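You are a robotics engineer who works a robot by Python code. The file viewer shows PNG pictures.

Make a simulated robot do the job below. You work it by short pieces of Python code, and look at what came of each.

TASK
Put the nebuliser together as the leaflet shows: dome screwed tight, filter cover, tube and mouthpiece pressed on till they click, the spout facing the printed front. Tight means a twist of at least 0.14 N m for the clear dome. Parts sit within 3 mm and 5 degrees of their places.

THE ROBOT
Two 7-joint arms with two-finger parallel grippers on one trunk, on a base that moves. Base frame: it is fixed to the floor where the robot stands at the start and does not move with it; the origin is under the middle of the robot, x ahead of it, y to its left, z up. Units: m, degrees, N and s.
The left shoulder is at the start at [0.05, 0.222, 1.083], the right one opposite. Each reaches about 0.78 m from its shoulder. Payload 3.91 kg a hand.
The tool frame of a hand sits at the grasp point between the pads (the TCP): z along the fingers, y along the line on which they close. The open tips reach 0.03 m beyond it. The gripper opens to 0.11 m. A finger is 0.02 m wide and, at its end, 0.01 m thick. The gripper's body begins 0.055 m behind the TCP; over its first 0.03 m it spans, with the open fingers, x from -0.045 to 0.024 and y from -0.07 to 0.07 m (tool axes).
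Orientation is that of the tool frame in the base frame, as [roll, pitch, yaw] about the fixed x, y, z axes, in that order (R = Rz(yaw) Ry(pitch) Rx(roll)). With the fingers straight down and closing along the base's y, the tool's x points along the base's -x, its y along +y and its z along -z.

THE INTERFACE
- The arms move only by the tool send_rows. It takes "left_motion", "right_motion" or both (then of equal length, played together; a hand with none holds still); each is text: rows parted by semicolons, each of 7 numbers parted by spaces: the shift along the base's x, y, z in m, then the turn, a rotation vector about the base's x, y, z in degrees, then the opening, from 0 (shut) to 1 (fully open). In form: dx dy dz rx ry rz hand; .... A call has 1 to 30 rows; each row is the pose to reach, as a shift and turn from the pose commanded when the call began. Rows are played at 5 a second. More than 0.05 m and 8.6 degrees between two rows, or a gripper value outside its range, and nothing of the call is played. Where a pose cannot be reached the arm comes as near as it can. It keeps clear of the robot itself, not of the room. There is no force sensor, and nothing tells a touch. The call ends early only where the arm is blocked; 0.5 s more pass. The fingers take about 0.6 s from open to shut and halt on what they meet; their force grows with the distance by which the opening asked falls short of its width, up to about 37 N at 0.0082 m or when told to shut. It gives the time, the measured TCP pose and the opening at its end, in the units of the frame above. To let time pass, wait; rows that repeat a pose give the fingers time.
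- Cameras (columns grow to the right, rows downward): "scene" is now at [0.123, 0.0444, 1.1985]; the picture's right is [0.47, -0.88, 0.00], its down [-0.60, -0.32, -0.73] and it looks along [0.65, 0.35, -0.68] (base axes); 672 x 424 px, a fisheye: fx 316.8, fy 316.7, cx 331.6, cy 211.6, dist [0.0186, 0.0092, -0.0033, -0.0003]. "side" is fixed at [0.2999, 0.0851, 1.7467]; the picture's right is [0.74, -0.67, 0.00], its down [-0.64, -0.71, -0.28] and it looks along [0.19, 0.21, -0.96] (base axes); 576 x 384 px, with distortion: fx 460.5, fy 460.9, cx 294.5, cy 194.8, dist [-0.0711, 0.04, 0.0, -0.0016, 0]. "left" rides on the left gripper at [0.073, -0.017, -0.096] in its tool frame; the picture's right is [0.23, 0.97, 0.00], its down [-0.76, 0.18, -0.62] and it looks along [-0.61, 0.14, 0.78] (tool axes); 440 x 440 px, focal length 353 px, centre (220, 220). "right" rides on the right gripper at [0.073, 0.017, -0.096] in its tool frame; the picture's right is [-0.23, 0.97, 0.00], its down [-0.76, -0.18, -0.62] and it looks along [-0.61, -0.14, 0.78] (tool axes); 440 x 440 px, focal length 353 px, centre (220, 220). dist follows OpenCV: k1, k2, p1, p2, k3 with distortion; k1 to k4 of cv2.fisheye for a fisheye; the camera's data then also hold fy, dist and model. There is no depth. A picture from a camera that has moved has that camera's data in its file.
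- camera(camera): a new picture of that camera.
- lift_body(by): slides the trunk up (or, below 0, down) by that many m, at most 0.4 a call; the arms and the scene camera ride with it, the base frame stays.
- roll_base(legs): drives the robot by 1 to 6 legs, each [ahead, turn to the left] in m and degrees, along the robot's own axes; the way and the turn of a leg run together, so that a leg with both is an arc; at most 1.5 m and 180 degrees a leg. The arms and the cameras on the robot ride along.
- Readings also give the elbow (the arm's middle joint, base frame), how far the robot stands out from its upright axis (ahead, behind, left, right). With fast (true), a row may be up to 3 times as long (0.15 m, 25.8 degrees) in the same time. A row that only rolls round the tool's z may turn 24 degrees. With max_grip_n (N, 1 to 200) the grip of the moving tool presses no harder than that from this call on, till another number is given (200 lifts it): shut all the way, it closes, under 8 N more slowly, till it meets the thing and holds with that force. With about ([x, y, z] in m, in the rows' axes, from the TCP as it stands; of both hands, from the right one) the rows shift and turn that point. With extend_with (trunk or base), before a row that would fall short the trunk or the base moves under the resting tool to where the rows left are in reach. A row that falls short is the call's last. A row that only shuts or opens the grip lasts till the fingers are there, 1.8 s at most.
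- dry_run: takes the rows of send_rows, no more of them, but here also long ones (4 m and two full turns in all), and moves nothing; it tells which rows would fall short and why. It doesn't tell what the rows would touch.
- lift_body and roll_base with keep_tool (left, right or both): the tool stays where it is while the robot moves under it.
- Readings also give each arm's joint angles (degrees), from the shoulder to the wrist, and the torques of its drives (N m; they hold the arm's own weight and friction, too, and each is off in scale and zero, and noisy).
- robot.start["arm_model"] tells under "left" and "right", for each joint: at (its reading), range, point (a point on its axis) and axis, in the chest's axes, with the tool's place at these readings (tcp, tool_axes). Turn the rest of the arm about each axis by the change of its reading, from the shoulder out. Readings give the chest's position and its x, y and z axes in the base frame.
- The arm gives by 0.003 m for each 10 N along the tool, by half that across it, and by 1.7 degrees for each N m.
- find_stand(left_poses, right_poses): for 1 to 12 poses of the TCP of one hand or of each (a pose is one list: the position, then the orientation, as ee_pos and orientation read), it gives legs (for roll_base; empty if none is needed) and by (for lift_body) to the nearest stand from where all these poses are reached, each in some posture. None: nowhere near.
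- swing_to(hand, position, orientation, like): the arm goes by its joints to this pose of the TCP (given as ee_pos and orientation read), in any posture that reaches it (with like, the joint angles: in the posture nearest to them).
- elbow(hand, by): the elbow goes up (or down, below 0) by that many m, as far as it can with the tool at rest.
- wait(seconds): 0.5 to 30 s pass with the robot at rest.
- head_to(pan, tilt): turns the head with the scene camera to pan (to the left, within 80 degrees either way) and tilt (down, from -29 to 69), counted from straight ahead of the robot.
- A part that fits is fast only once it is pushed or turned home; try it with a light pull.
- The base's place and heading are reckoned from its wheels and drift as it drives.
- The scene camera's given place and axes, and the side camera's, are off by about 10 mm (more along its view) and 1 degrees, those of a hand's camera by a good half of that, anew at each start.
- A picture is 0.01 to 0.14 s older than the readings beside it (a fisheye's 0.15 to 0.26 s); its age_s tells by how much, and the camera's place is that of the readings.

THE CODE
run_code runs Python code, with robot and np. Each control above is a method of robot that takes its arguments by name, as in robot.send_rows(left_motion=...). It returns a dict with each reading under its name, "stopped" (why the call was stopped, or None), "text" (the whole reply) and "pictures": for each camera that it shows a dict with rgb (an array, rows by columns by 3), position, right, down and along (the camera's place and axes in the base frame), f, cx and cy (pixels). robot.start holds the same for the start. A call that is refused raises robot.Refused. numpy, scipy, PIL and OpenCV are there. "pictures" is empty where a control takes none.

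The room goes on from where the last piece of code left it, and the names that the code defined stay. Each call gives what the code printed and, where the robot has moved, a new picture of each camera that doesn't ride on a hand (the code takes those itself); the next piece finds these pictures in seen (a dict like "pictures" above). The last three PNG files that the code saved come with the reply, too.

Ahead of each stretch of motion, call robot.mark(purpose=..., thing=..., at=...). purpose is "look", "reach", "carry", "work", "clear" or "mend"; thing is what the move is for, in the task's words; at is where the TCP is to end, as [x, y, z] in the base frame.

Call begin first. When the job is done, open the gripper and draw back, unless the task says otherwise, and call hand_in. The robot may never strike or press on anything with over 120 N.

Request:
begin()

```text
The code runs in /workdir/runs/start0.
clock: 0.0
left_ee_pos: [0.3264, 0.3648, 1.0038]
left_orientation: [-180.0, -0.1, -179.9]
left_grip_width: 0.1101
left_joint angles: [-0.2, 112.4, 10.1, 119.1, 114.2, -87.3, 30.6]
left_joint torques: [4.32, 11.8, 3.06, -1.26, 0.04, 0.02, 0.07]
left_elbow: [0.0696, 0.4981, 1.2013]
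right_ee_pos: [0.3406, 0.0032, 1.04]
right_orientation: [180.0, 0.1, 179.9]
right_grip_width: 0.1098
right_joint angles: [102.8, 13.9, -75.0, 102.8, -73.4, 104.4, -87.3]
right_joint torques: [12.69, 0.26, 4.01, -1.41, 0.11, 0.04, -0.09]
right_elbow: [0.3327, -0.276, 1.1535]
trunk travel left (down, up): [-0.325, 0.157]
robot x, y, heading: [0.0001, 0.003, -0.1]
stands out: [0.401, 0.293, 0.568, 0.331]
chest position: [0.0011, 0.0011, 1.0829]
chest axes: [[1.0, 0.0, 0.0], [0.0, 1.0, 0.0], [0.0, 0.0, 1.0]]
head pan, tilt: [28.1, 42.8]
at 0 s; pictures: scene, side
```

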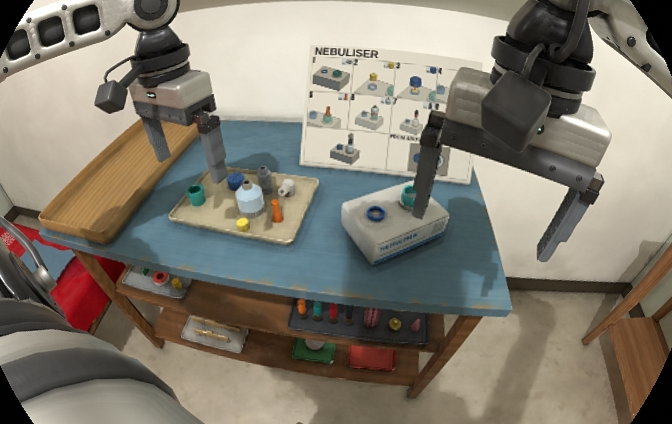

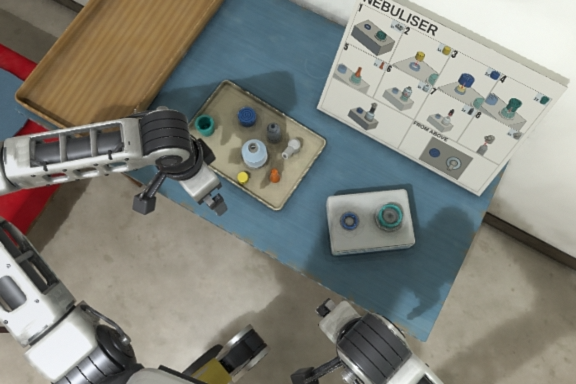

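```python
import numpy as np, cv2
from PIL import Image
print(robot.start.keys())
print(robot.start['text'] if 'text' in robot.start else '')
P=robot.start['pictures']
for k,v in P.items():
    print(k,{a:(b if a!='rgb' else b.shape) for a,b in v.items()})
print(robot.start['arm_model'])
def save(img,name,crop=None,s=1):
    if crop: 
        x0,y0,x1,y1=crop; img=img[y0:y1,x0:x1]
    im=Image.fromarray(img)
    if s!=1: im=im.resize((int(im.width*s),int(im.height*s)),Image.LANCZOS)
    im.save(name)
save(P['scene']['rgb'],'a.png',(290,35,490,195),6)
save(P['side']['rgb'],'b.png',(305,0,576,205),5)
L=robot.camera(camera='left'); R=robot.camera(camera='right')
save(np.hstack([L['pictures']['left']['rgb'],R['pictures']['right']['rgb']]),'c.png',s=2)
```

```text
dict_keys(['stopped', 'text', 'clock', 'left_ee_pos', 'left_orientation', 'left_grip_width', 'left_joint angles', 'left_joint torques', 'left_elbow', 'right_ee_pos', 'right_orientation', 'right_grip_width', 'right_joint angles', 'right_joint torques', 'right_elbow', 'trunk travel left (down, up)', 'robot x, y, heading', 'stands out', 'chest position', 'chest axes', 'head pan, tilt', 'pictures', 'arm_model'])
clock: 0.0
left_ee_pos: [0.3264, 0.3648, 1.0038]
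left_orientation: [-180.0, -0.1, -179.9]
left_grip_width: 0.1101
left_joint angles: [-0.2, 112.4, 10.1, 119.1, 114.2, -87.3, 30.6]
left_joint torques: [4.32, 11.8, 3.06, -1.26, 0.04, 0.02, 0.07]
left_elbow: [0.0696, 0.4981, 1.2013]
right_ee_pos: [0.3406, 0.0032, 1.04]
right_orientation: [180.0, 0.1, 179.9]
right_grip_width: 0.1098
right_joint angles: [102.8, 13.9, -75.0, 102.8, -73.4, 104.4, -87.3]
right_joint torques: [12.69, 0.26, 4.01, -1.41, 0.11, 0.04, -0.09]
right_elbow: [0.3327, -0.276, 1.1535]
trunk travel left (down, up): [-0.325, 0.157]
robot x, y, heading: [0.0001, 0.003, -0.1]
stands out: [0.401, 0.293, 0.568, 0.331]
chest position: [0.0011, 0.0011, 1.0829]
chest axes: [[1.0, 0.0, 0.0], [0.0, 1.0, 0.0], [0.0, 0.0, 1.0]]
head pan, tilt: [28.1, 42.8]
scene {'position': array([0.123 , 0.0444, 1.1985]), 'right': array([ 0.4716, -0.8818,  0.    ]), 'down': array([-0.5987, -0.3202, -0.7342]), 'along': array([ 0.6474,  0.3463, -0.6789]), 'f': 316.8, 'cx': 331.6, 'cy': 211.6, 'fy': 316.7, 'dist': array([ 0.0186,  0.0092, -0.0033, -0.0003]), 'model': 'fisheye', 'age_s': 0.228, 'rgb': (424, 672, 3)}
right {'position': array([0.2679, 0.0191, 1.1353]), 'right': array([0.2268, 0.974 , 0.0016]), 'down': array([ 0.7616, -0.1784,  0.623 ]), 'along': array([ 0.607 , -0.1401, -0.7822]), 'f': 353.0, 'cx': 220.0, 'cy': 220.0, 'age_s': 0.03, 'rgb': (440, 440, 3)}
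left {'position': array([0.2548, 0.3492, 1.1005]), 'right': array([-2.287e-01,  9.735e-01, -6.000e-04]), 'down': array([0.7615, 0.1792, 0.6229]), 'along': array([ 0.6064,  0.142 , -0.7823]), 'f': 353.0, 'cx': 220.0, 'cy': 220.0, 'age_s': 0.042, 'rgb': (440, 440, 3)}
side {'position': array([0.2999, 0.0851, 1.7467]), 'right': array([ 0.7415, -0.6709,  0.    ]), 'down': array([-0.6446, -0.7124, -0.2775]), 'along': array([ 0.1862,  0.2058, -0.9607]), 'f': 460.5, 'cx': 294.5, 'cy': 194.8, 'fy': 460.9, 'dist': array([-0.0711,  0.04  ,  0.    , -0.0016,  0.    ]), 'model': 'radial', 'age_s': 0.038, 'rgb': (384, 576, 3)}
{'left': {'at': [-0.21, 112.39, 10.13, 119.05, 114.23, -87.32, 30.64], 'range': [[-66.0, 170.0], [-23.0, 147.0], [-147.0, 147.0], [2.0, 144.0], [-164.0, 164.0], [-115.0, 115.0], [-172.0, 172.0]], 'point': [[0.05, 0.1578, 0.0], [0.05, 0.2222, 0.0], [0.0501, 0.3048, 0.034], [0.0701, 0.4961, 0.1165], [0.159, 0.4648, 0.1205], [0.3275, 0.3654, 0.1115], [0.3275, 0.3654, 0.0565]], 'axis': [[0.0, -1.0, 0.0], [1.0, 0.0, -0.0036], [-0.0014, -0.9246, -0.3809], [0.1725, 0.375, -0.9108], [-0.8604, 0.5076, 0.046], [-0.5081, -0.8613, -0.0002], [-0.0008, 0.0002, 1.0]], 'slides': [False, False, False, False, False, False, False], 'tcp': [0.3276, 0.3654, -0.0785], 'tool_axes': [[-1.0, -0.0019, -0.0008], [-0.0019, 1.0, -0.0002], [0.0008, -0.0002, -1.0]]}, 'right': {'at': [102.83, 13.85, -75.01, 102.75, -73.38, 104.36, -87.32], 'range': [[-66.0, 170.0], [-23.0, 147.0], [-147.0, 147.0], [2.0, 144.0], [-164.0, 164.0], [-115.0, 115.0], [-172.0, 172.0]], 'point': [[0.05, -0.1578, 0.0], [0.05, -0.2222, 0.0], [0.1345, -0.2436, 0.0192], [0.3351, -0.2747, 0.0702], [0.3502, -0.1861, 0.0987], [0.3413, 0.0034, 0.1473], [0.3413, 0.0034, 0.0923]], 'axis': [[0.0, -1.0, 0.0], [0.222, 0.0, -0.975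], [0.9467, -0.2394, 0.2156], [-0.2748, -0.2511, 0.9281], [-0.045, 0.9676, 0.2485], [-0.9989, -0.0465, -0.0002], [0.0002, 0.0006, -1.0]], 'slides': [False, False, False, False, False, False, False], 'tcp': [0.3414, 0.0035, -0.0427], 'tool_axes': [[-1.0, 0.0003, -0.0002], [0.0003, 1.0, 0.0006], [0.0002, 0.0006, -1.0]]}}
at 0 s; pictures: a.png, b.png, c.png
```

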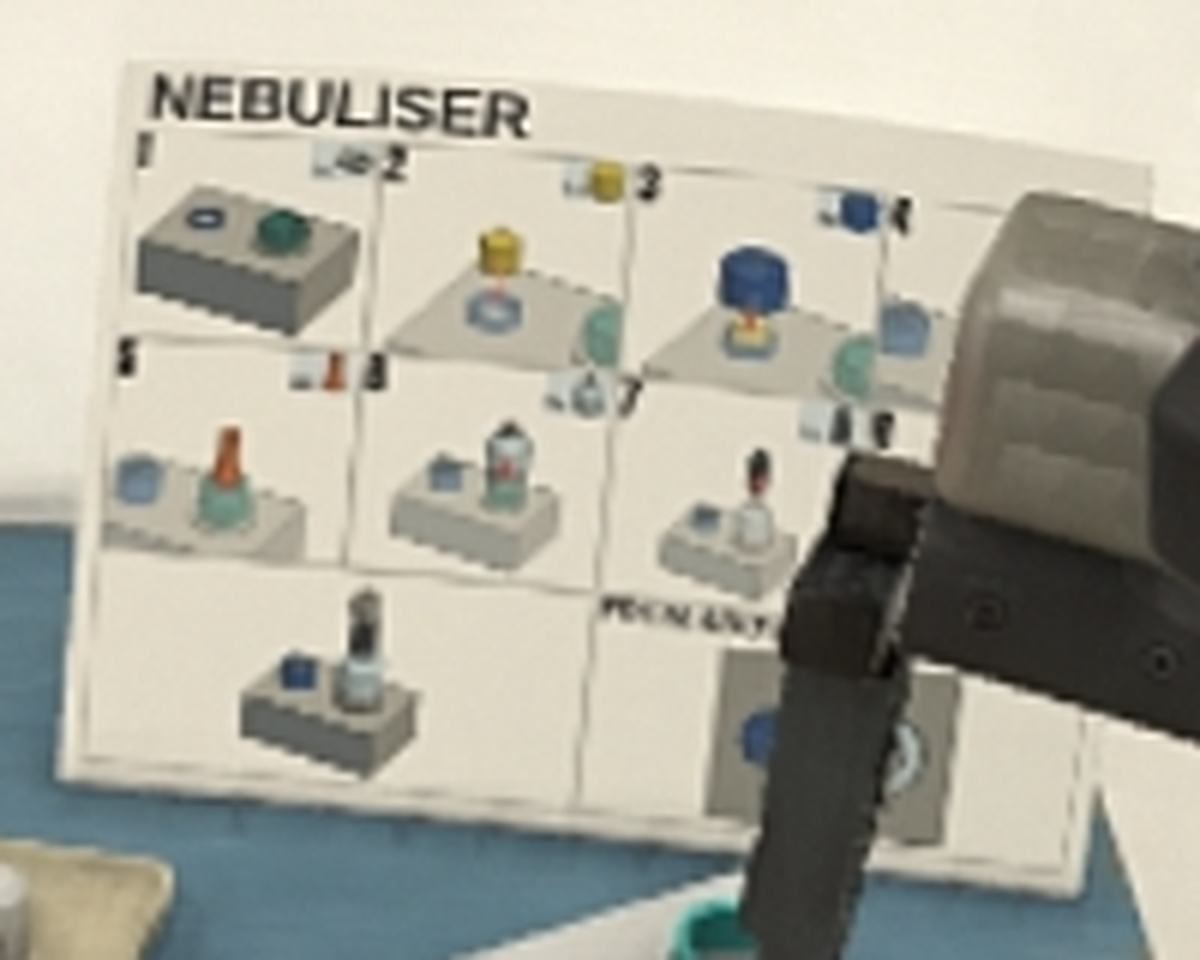

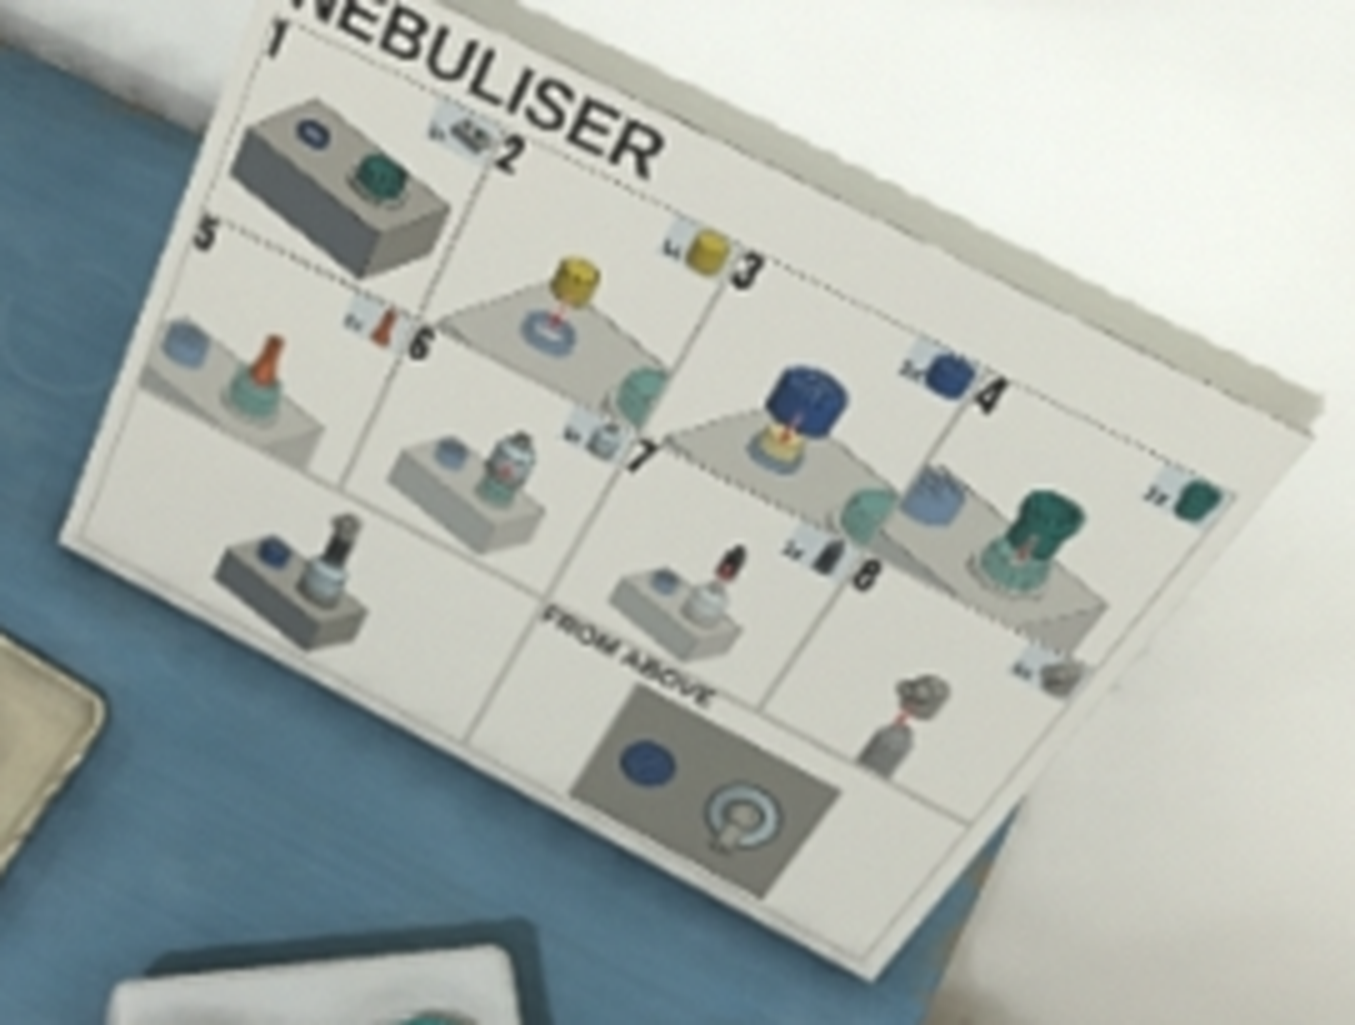

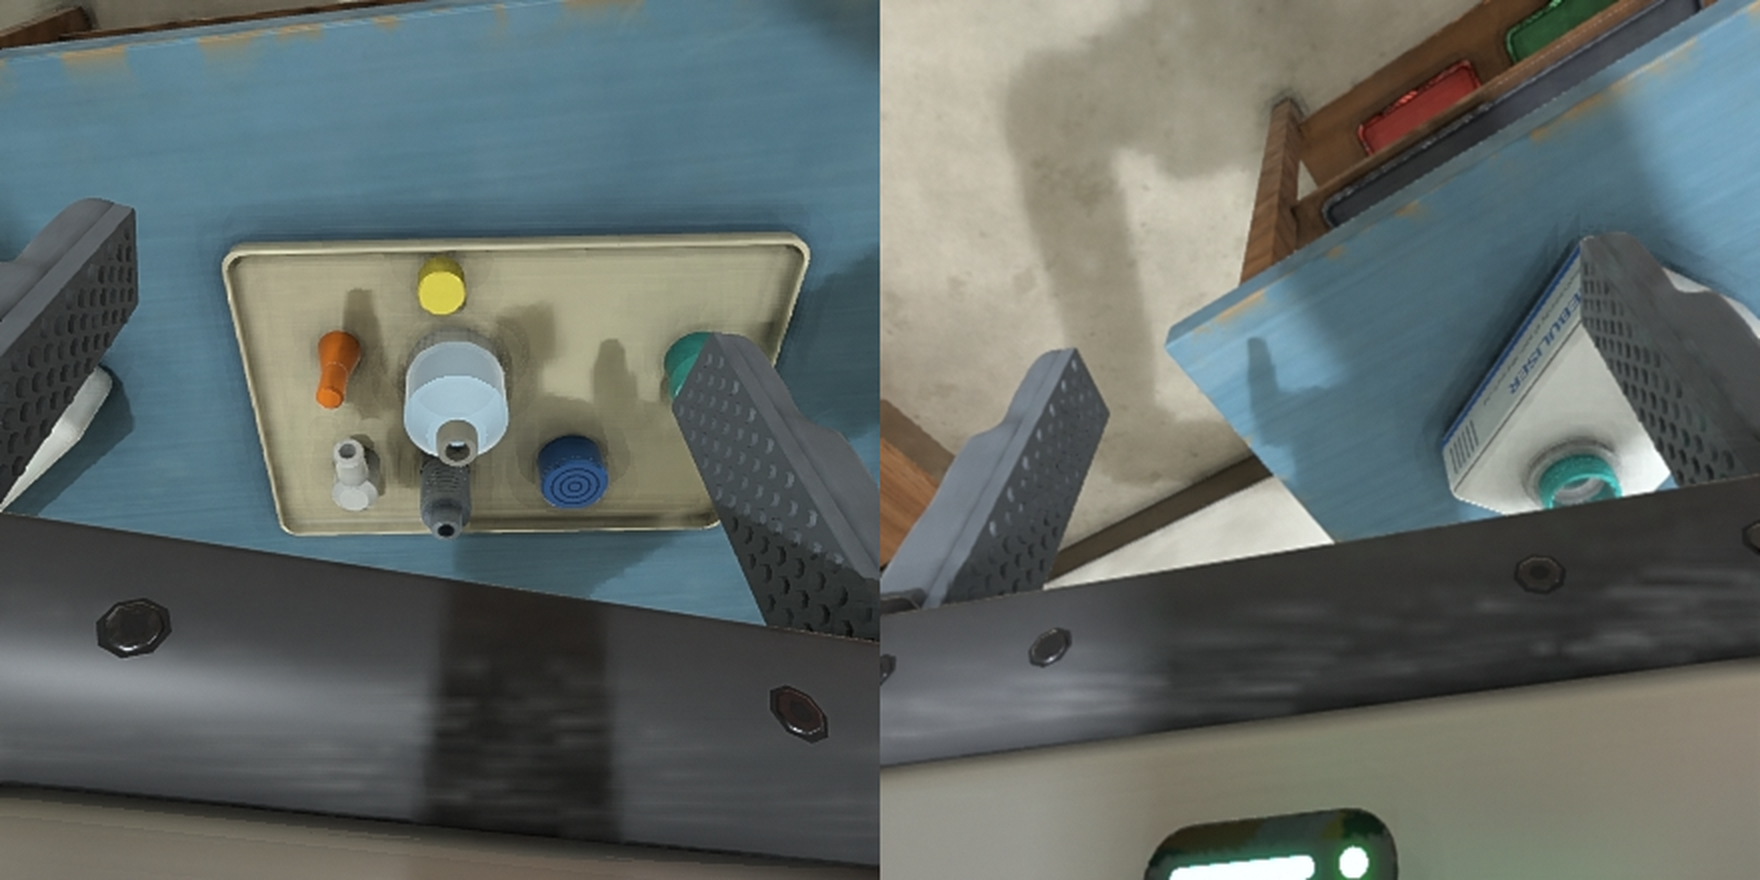

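```python
P0={k:v for k,v in P.items()}
P0['left']=L['pictures']['left'];P0['right']=R['pictures']['right']
def crop(img,box,s,grid=10):
    x0,y0,x1,y1=box
    im=cv2.resize(img[y0:y1,x0:x1],None,fx=s,fy=s,interpolation=cv2.INTER_CUBIC)
    im=im.copy()
    if grid:
        for x in range((x0//grid+1)*grid,x1,grid):
            X=int((x-x0+0.5)*s); cv2.line(im,(X,0),(X,8),(255,0,0),1); cv2.putText(im,str(x),(X-12,20),cv2.FONT_HERSHEY_SIMPLEX,0.4,(255,0,0),1)
        for y in range((y0//grid+1)*grid,y1,grid):
            Y=int((y-y0+0.5)*s); cv2.line(im,(0,Y),(8,Y),(255,0,0),1); cv2.putText(im,str(y),(10,Y+4),cv2.FONT_HERSHEY_SIMPLEX,0.4,(255,0,0),1)
    return im
def sv(im,n): Image.fromarray(im).save(n)
sv(crop(P0['scene']['rgb'],(160,150,330,250),8),'a.png')
sv(crop(P0['side']['rgb'],(180,75,430,265),6),'b.png')
sv(crop(P0['left']['rgb'],(140,115,370,285),6),'c.png')
```

```text
at 0 s; pictures: a.png, b.png, c.png
```

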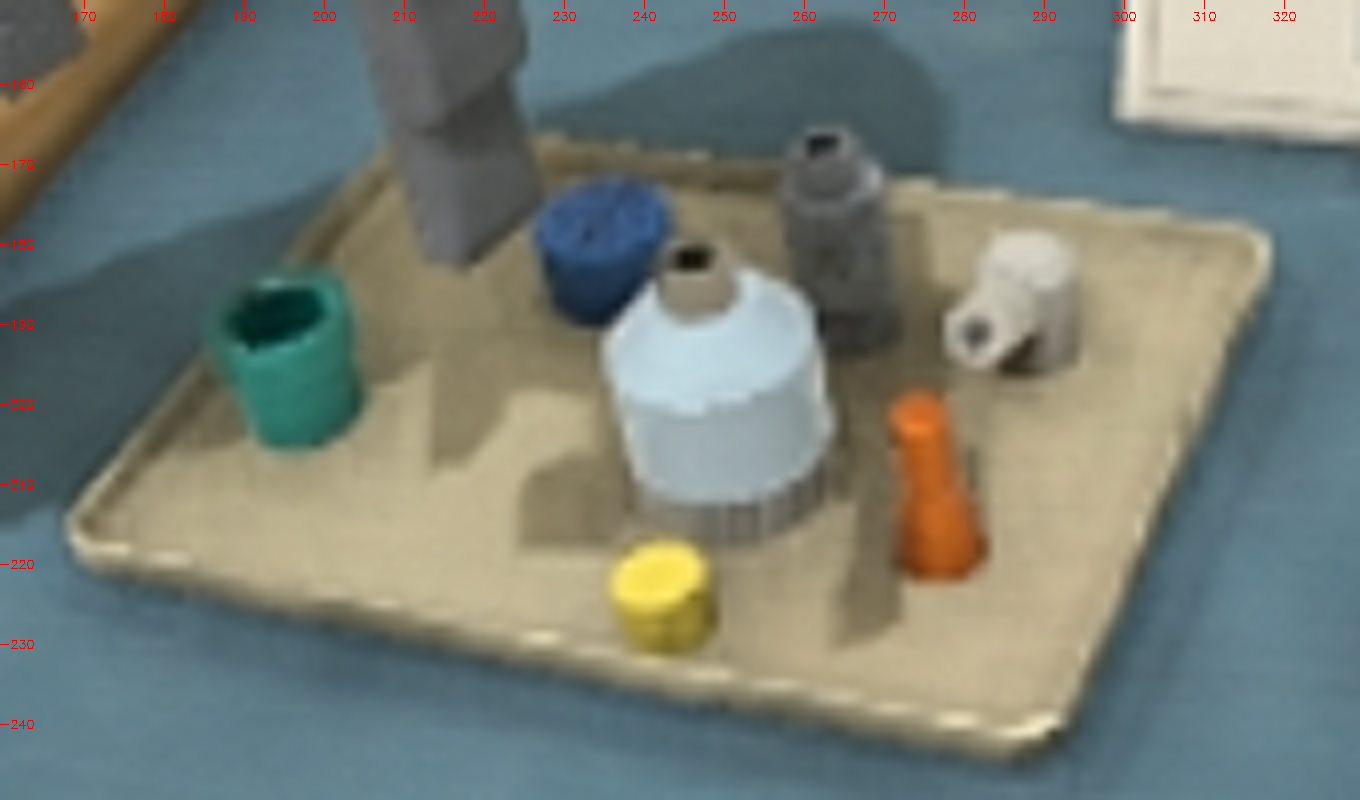

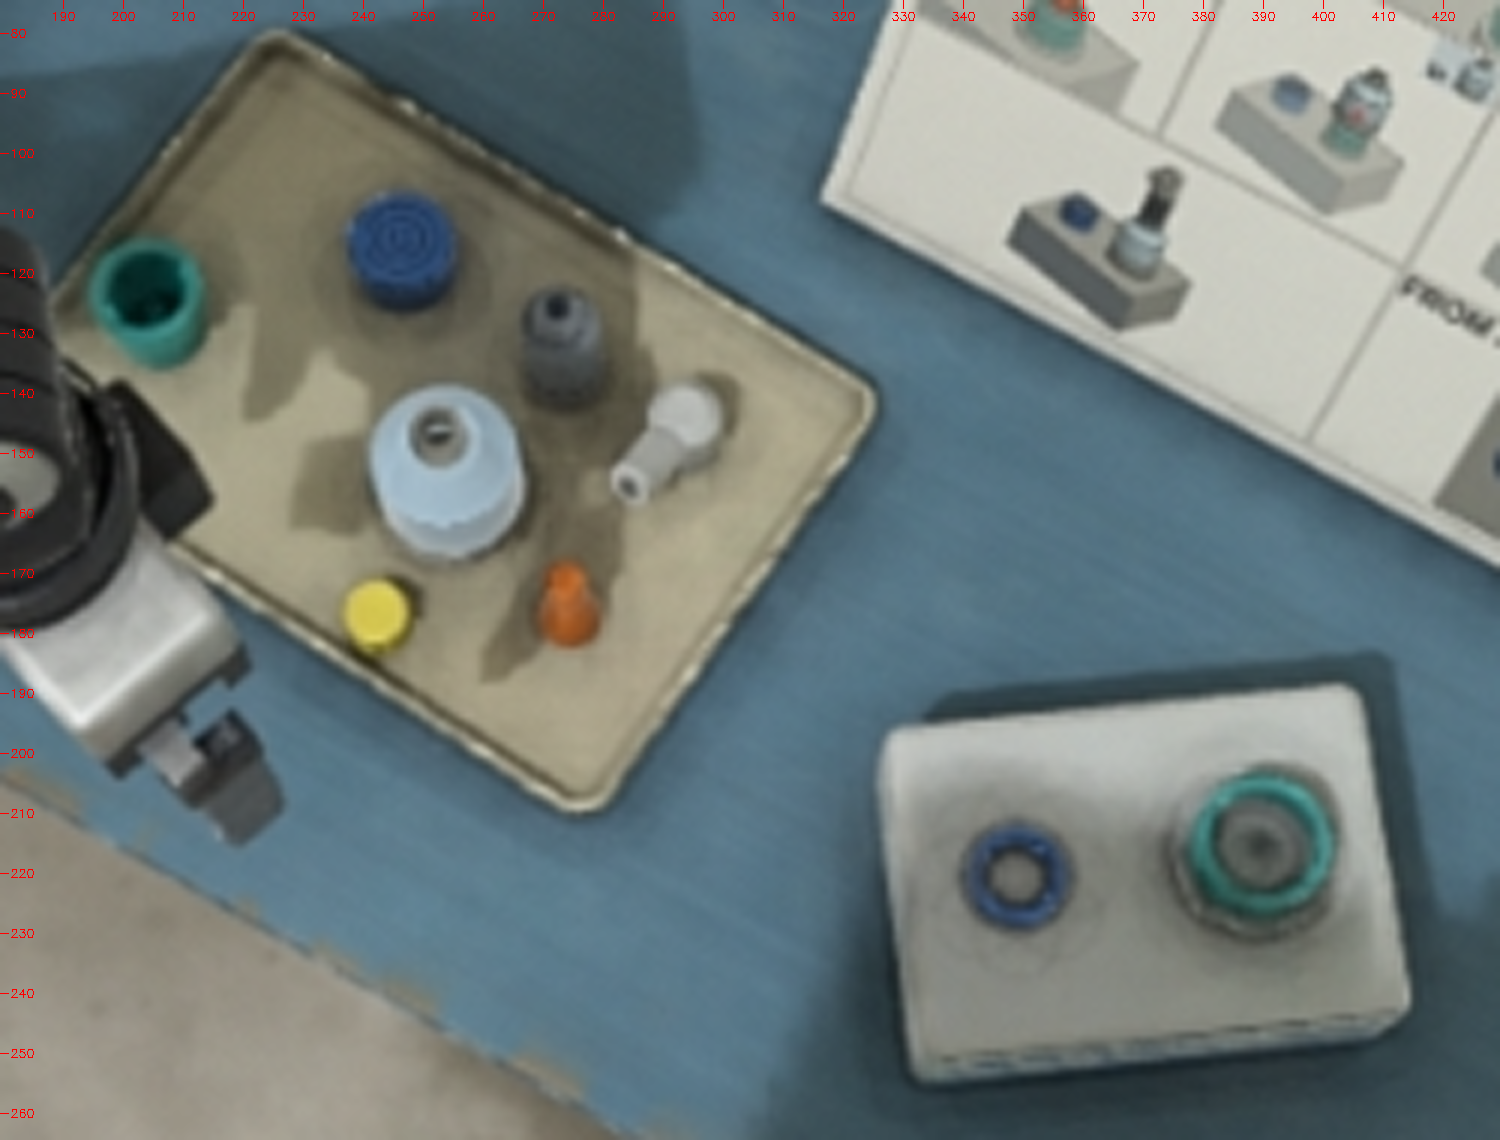

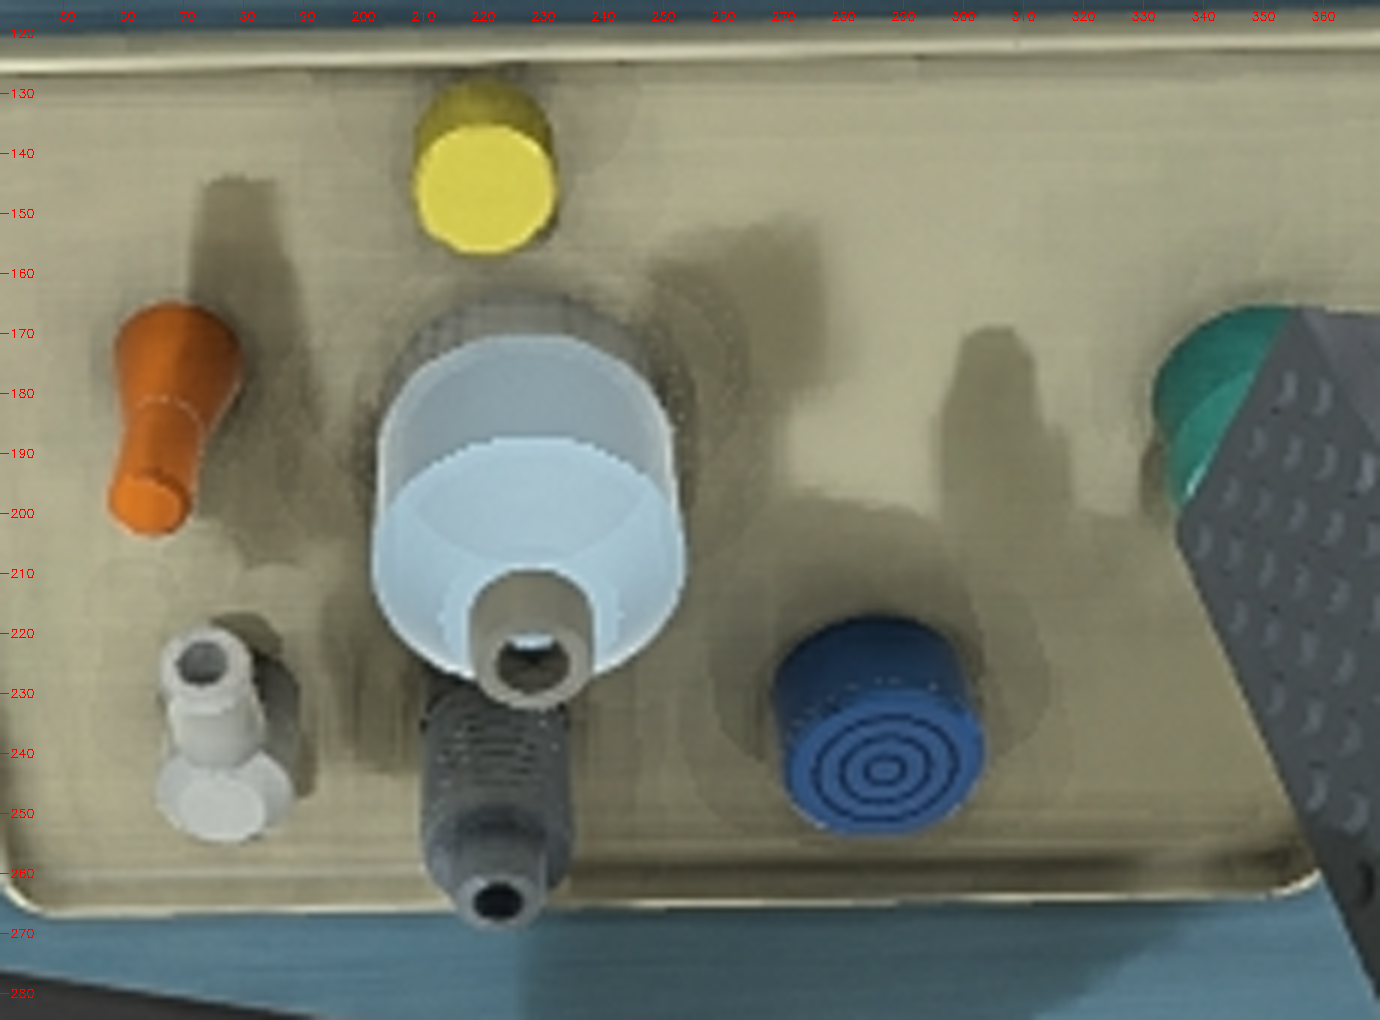

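```python
from scipy.spatial.transform import Rotation as Rot
from scipy.optimize import least_squares
def camR(c): 
    M=np.array([c['right'],c['down'],c['along']],float); u,s,vt=np.linalg.svd(M); return u@vt
def proj(c,X):
    X=np.atleast_2d(np.array(X,float)); q=(X-c['position'])@camR(c).T
    x=q[:,0]/q[:,2]; y=q[:,1]/q[:,2]; m=c.get('model')
    if m=='fisheye':
        r=np.hypot(x,y)+1e-12; t=np.arctan(r); k=c['dist']
        td=t*(1+k[0]*t**2+k[1]*t**4+k[2]*t**6+k[3]*t**8); x,y=x*td/r,y*td/r
    elif m is not None and 'dist' in c:
        k1,k2,p1,p2,k3=c['dist']; r2=x*x+y*y; g=1+k1*r2+k2*r2**2+k3*r2**3
        x,y=x*g+2*p1*x*y+p2*(r2+2*x*x), y*g+p1*(r2+2*y*y)+2*p2*x*y
    return np.stack([c['f']*x+c['cx'],c.get('fy',c['f'])*y+c['cy']],1)
def ray(c,uv):
    K=np.array([[c['f'],0,c['cx']],[0,c.get('fy',c['f']),c['cy']],[0,0,1.]]); p=np.array(uv,float).reshape(1,1,2); m=c.get('model')
    if m=='fisheye': xy=cv2.fisheye.undistortPoints(p,K,np.array(c['dist'])).ravel()
    elif m is not None: xy=cv2.undistortPoints(p,K,np.array(c['dist'])).ravel()
    else: xy=np.array([(uv[0]-c['cx'])/c['f'],(uv[1]-c['cy'])/c['f']])
    d=camR(c).T@np.array([xy[0],xy[1],1]); return d/np.linalg.norm(d)
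def onz(c,uv,z):
    d=ray(c,uv); return c['position']+d*(z-c['position'][2])/d[2]
def tri(obs):
    A=np.zeros((3,3));b=np.zeros(3)
    for c,uv in obs:
        d=ray(c,uv);M=np.eye(3)-np.outer(d,d);A+=M;b+=M@c['position']
    X=np.linalg.solve(A,b)
    return X,[np.round(proj(c,X)[0]-uv,1) for c,uv in obs]
np.set_printoptions(precision=4,suppress=True,linewidth=150)
sc=lambda X,Y:(X/8+160-.5,Y/8+150-.5)
sd=lambda X,Y:(X/6+180-.5,Y/6+75-.5)
lf=lambda X,Y:(X/6+140-.5,Y/6+115-.5)
feat={'yellow':dict(scene=sc(659,575),side=sd(377,613),left=lf(485,190)),
'blue':dict(scene=sc(604,219),side=sd(402,239),left=lf(884,769)),
'cone':dict(scene=sc(918,413),side=sd(568,579),left=lf(149,503)),
'dome':dict(scene=sc(693,259),side=sd(437,431),left=lf(532,667)),
'tube':dict(scene=sc(821,145),side=sd(557,306),left=lf(499,901)),
'spout':dict(scene=sc(975,334),side=sd(629,486),left=lf(202,663)),
'mtop':dict(scene=sc(1028,253),side=sd(688,411),left=lf(222,811)),
'cup':dict(scene=sc(279,310),side=sd(147,291)),
'trayNR':dict(scene=sc(1040,740),side=sd(590,803),left=(117,126)),
'trayFR':dict(scene=sc(1262,237),side=sd(868,396),left=(143,264)),
}
for k,f in feat.items():
    X,e=tri([(P0[c],uv) for c,uv in f.items()]); print(k,X,e)
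sv(crop(P0['scene']['rgb'],(330,170,460,275),9),'a.png')
sv(crop(P0['right']['rgb'],(270,100,440,270),6),'b.png')
```

```text
yellow [0.4209 0.3958 0.7765] [array([ 2.6, -0. ]), array([-1.5,  4.5]), array([7.1, 8.3])]
blue [0.5307 0.5092 0.772 ] [array([3.1, 0.5]), array([-0.9,  2.7]), array([6.5, 4.3])]
cone [0.4759 0.3504 0.8057] [array([ 3.4, -0.4]), array([-1.7,  4.6]), array([8.1, 7.2])]
dome [0.4767 0.4178 0.8275] [array([ 3.2, -0.1]), array([-0.9,  3.6]), array([7.8, 5.4])]
tube [0.5433 0.4294 0.8166] [array([ 3.5, -0.2]), array([-0.9,  3.6]), array([7.9, 4.8])]
spout [0.5196 0.3656 0.7928] [array([ 3.3, -0.3]), array([-1.3,  4.5]), array([8. , 6.3])]
mtop [0.5575 0.3747 0.7903] [array([ 3.3, -0.4]), array([-1.2,  3.8]), array([7.2, 4.7])]
cup [0.4443 0.5602 0.7836] [array([ 2. , -0.2]), array([-2., -0.])]
trayNR [0.4297 0.2907 0.767 ] [array([ 2.6, -0.8]), array([-2.4,  5.6]), array([ 7.8, 10.3])]
trayFR [0.6171 0.3379 0.7687] [array([ 3. , -0.3]), array([-0.9,  4.7]), array([7.8, 5.7])]
at 0 s; pictures: a.png, b.png
```

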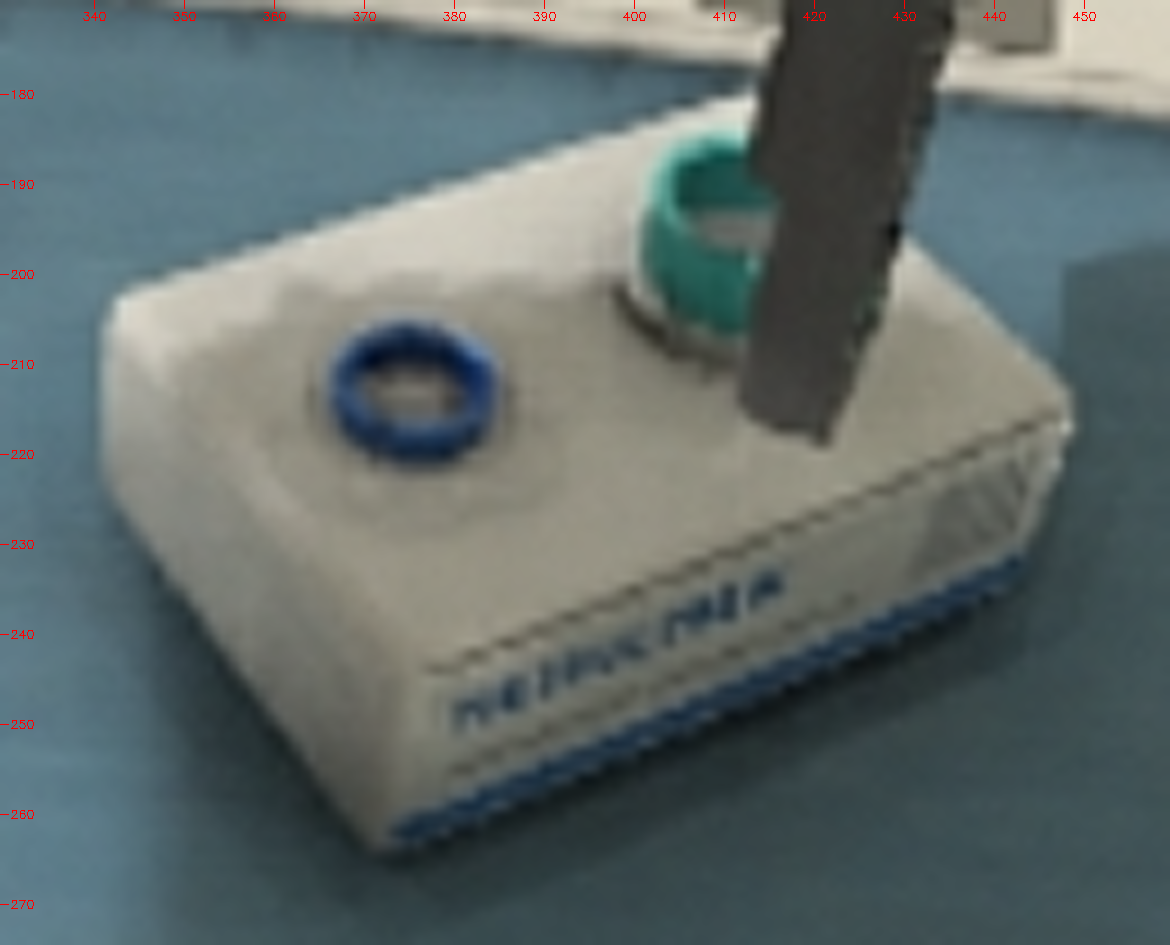

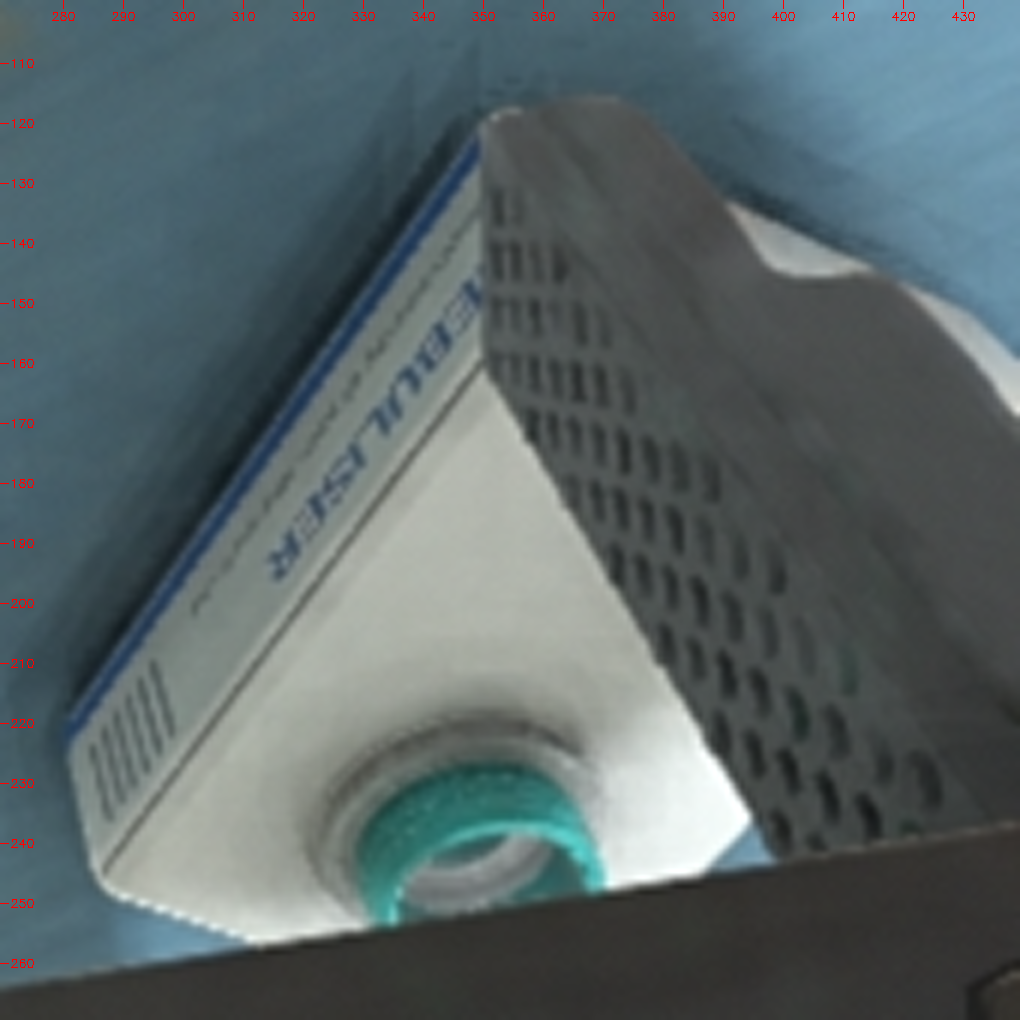

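```python
def pose(r,h): 
    return np.array(r[h+'_ee_pos'],float), Rot.from_euler('xyz',r[h+'_orientation'],degrees=True).as_matrix()
for h,r in (('left',L),('right',R)):
    p,Rm=pose(r,h); c=r['pictures'][h]
    print(h,p,r[h+'_orientation'],c['position'],Rm.T@(c['position']-p)); print(camR(c)@Rm)
print(L['text'])
def overlay(c,box,s,curves=(),pts=(),grid=10):
    im=crop(c['rgb'],box,s,grid)
    for cur in curves:
        col=(255,0,255)
        if isinstance(cur,tuple): cur,col=cur
        uv=(proj(c,cur)-box[:2]+0.5)*s
        cv2.polylines(im,[np.round(uv*16).astype(np.int32)],False,col,1,cv2.LINE_AA,4)
    for q in pts:
        uv=(proj(c,q)[0]-box[:2]+0.5)*s; cv2.drawMarker(im,(int(uv[0]),int(uv[1])),(255,0,0),cv2.MARKER_CROSS,8,1)
    return im
def fingers(p,Rm,w):
    out=[]
    for sg in(-1,1):
        y=sg*w/2;y2=sg*(w/2+.01)
        out.append(np.array([[.01,y,-.055],[.01,y,.03],[-.01,y,.03],[-.01,y,-.055]])@Rm.T+p)
        out.append(np.array([[.01,y,.03],[.01,y2,.03]])@Rm.T+p)
    return out
p,Rm=pose(L,'left')
sv(overlay(P0['left'],(0,60,440,360),4,fingers(p,Rm,.11),grid=20),'a.png')
p,Rm=pose(R,'right')
sv(overlay(P0['right'],(0,60,440,360),4,fingers(p,Rm,.11),grid=20),'b.png')
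```

```text
Traceback (most recent call last):
  File "code4", line 5, in <module>
    p,Rm=pose(r,h); c=r['pictures'][h]
         ~~~~^^^^^
  File "code4", line 3, in pose
    return np.array(r[h+'_ee_pos'],float), Rot.from_euler('xyz',r[h+'_orientation'],degrees=True).as_matrix()
                    ~^^^^^^^^^^^^^
KeyError: 'left_ee_pos'
at 0 s; pictures: none, as the robot has not moved
```

```python
print(L.keys(), L['text'])
S=robot.start
for h,r in (('left',L),('right',R)):
    p,Rm=pose(S,h); c=r['pictures'][h]
    print(h,p,S[h+'_orientation'],c['position'],Rm.T@(c['position']-p)); print(camR(c)@Rm)
def overlay(c,box,s,curves=(),pts=(),grid=10):
    im=crop(c['rgb'],box,s,grid)
    for cur in curves:
        col=(255,0,255)
        if isinstance(cur,tuple): cur,col=cur
        uv=(proj(c,cur)-box[:2]+0.5)*s
        cv2.polylines(im,[np.round(uv*16).astype(np.int32)],False,col,1,cv2.LINE_AA,4)
    for q in pts:
        uv=(proj(c,q)[0]-box[:2]+0.5)*s; cv2.drawMarker(im,(int(uv[0]),int(uv[1])),(255,0,0),cv2.MARKER_CROSS,8,1)
    return im
def fingers(p,Rm,w):
    out=[]
    for sg in(-1,1):
        y=sg*w/2;y2=sg*(w/2+.01)
        out.append(np.array([[.01,y,-.055],[.01,y,.03],[-.01,y,.03],[-.01,y,-.055]])@Rm.T+p)
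        out.append(np.array([[.01,y,.03],[.01,y2,.03]])@Rm.T+p)
    return out
p,Rm=pose(S,'left')
sv(overlay(P0['left'],(0,60,440,360),4,fingers(p,Rm,.11),grid=20),'a.png')
p,Rm=pose(S,'right')
sv(overlay(P0['right'],(0,60,440,360),4,fingers(p,Rm,.11),grid=20),'b.png')
```

```text
dict_keys(['stopped', 'text', 'taken', 'pictures']) taken
left [0.3264 0.3648 1.0038] [-180.0, -0.1, -179.9] [0.2548 0.3492 1.1005] [ 0.0718 -0.0155 -0.0966]
[[ 0.227   0.9739  0.001 ]
 [-0.7607  0.1779 -0.6242]
 [-0.6081  0.1409  0.7813]]
right [0.3406 0.0032 1.04  ] [180.0, 0.1, 179.9] [0.2679 0.0191 1.1353] [ 0.0726  0.0158 -0.0954]
[[-0.2251  0.9743 -0.0012]
 [-0.763  -0.1771 -0.6217]
 [-0.6059 -0.139   0.7833]]
at 0 s; pictures: a.png, b.png
```

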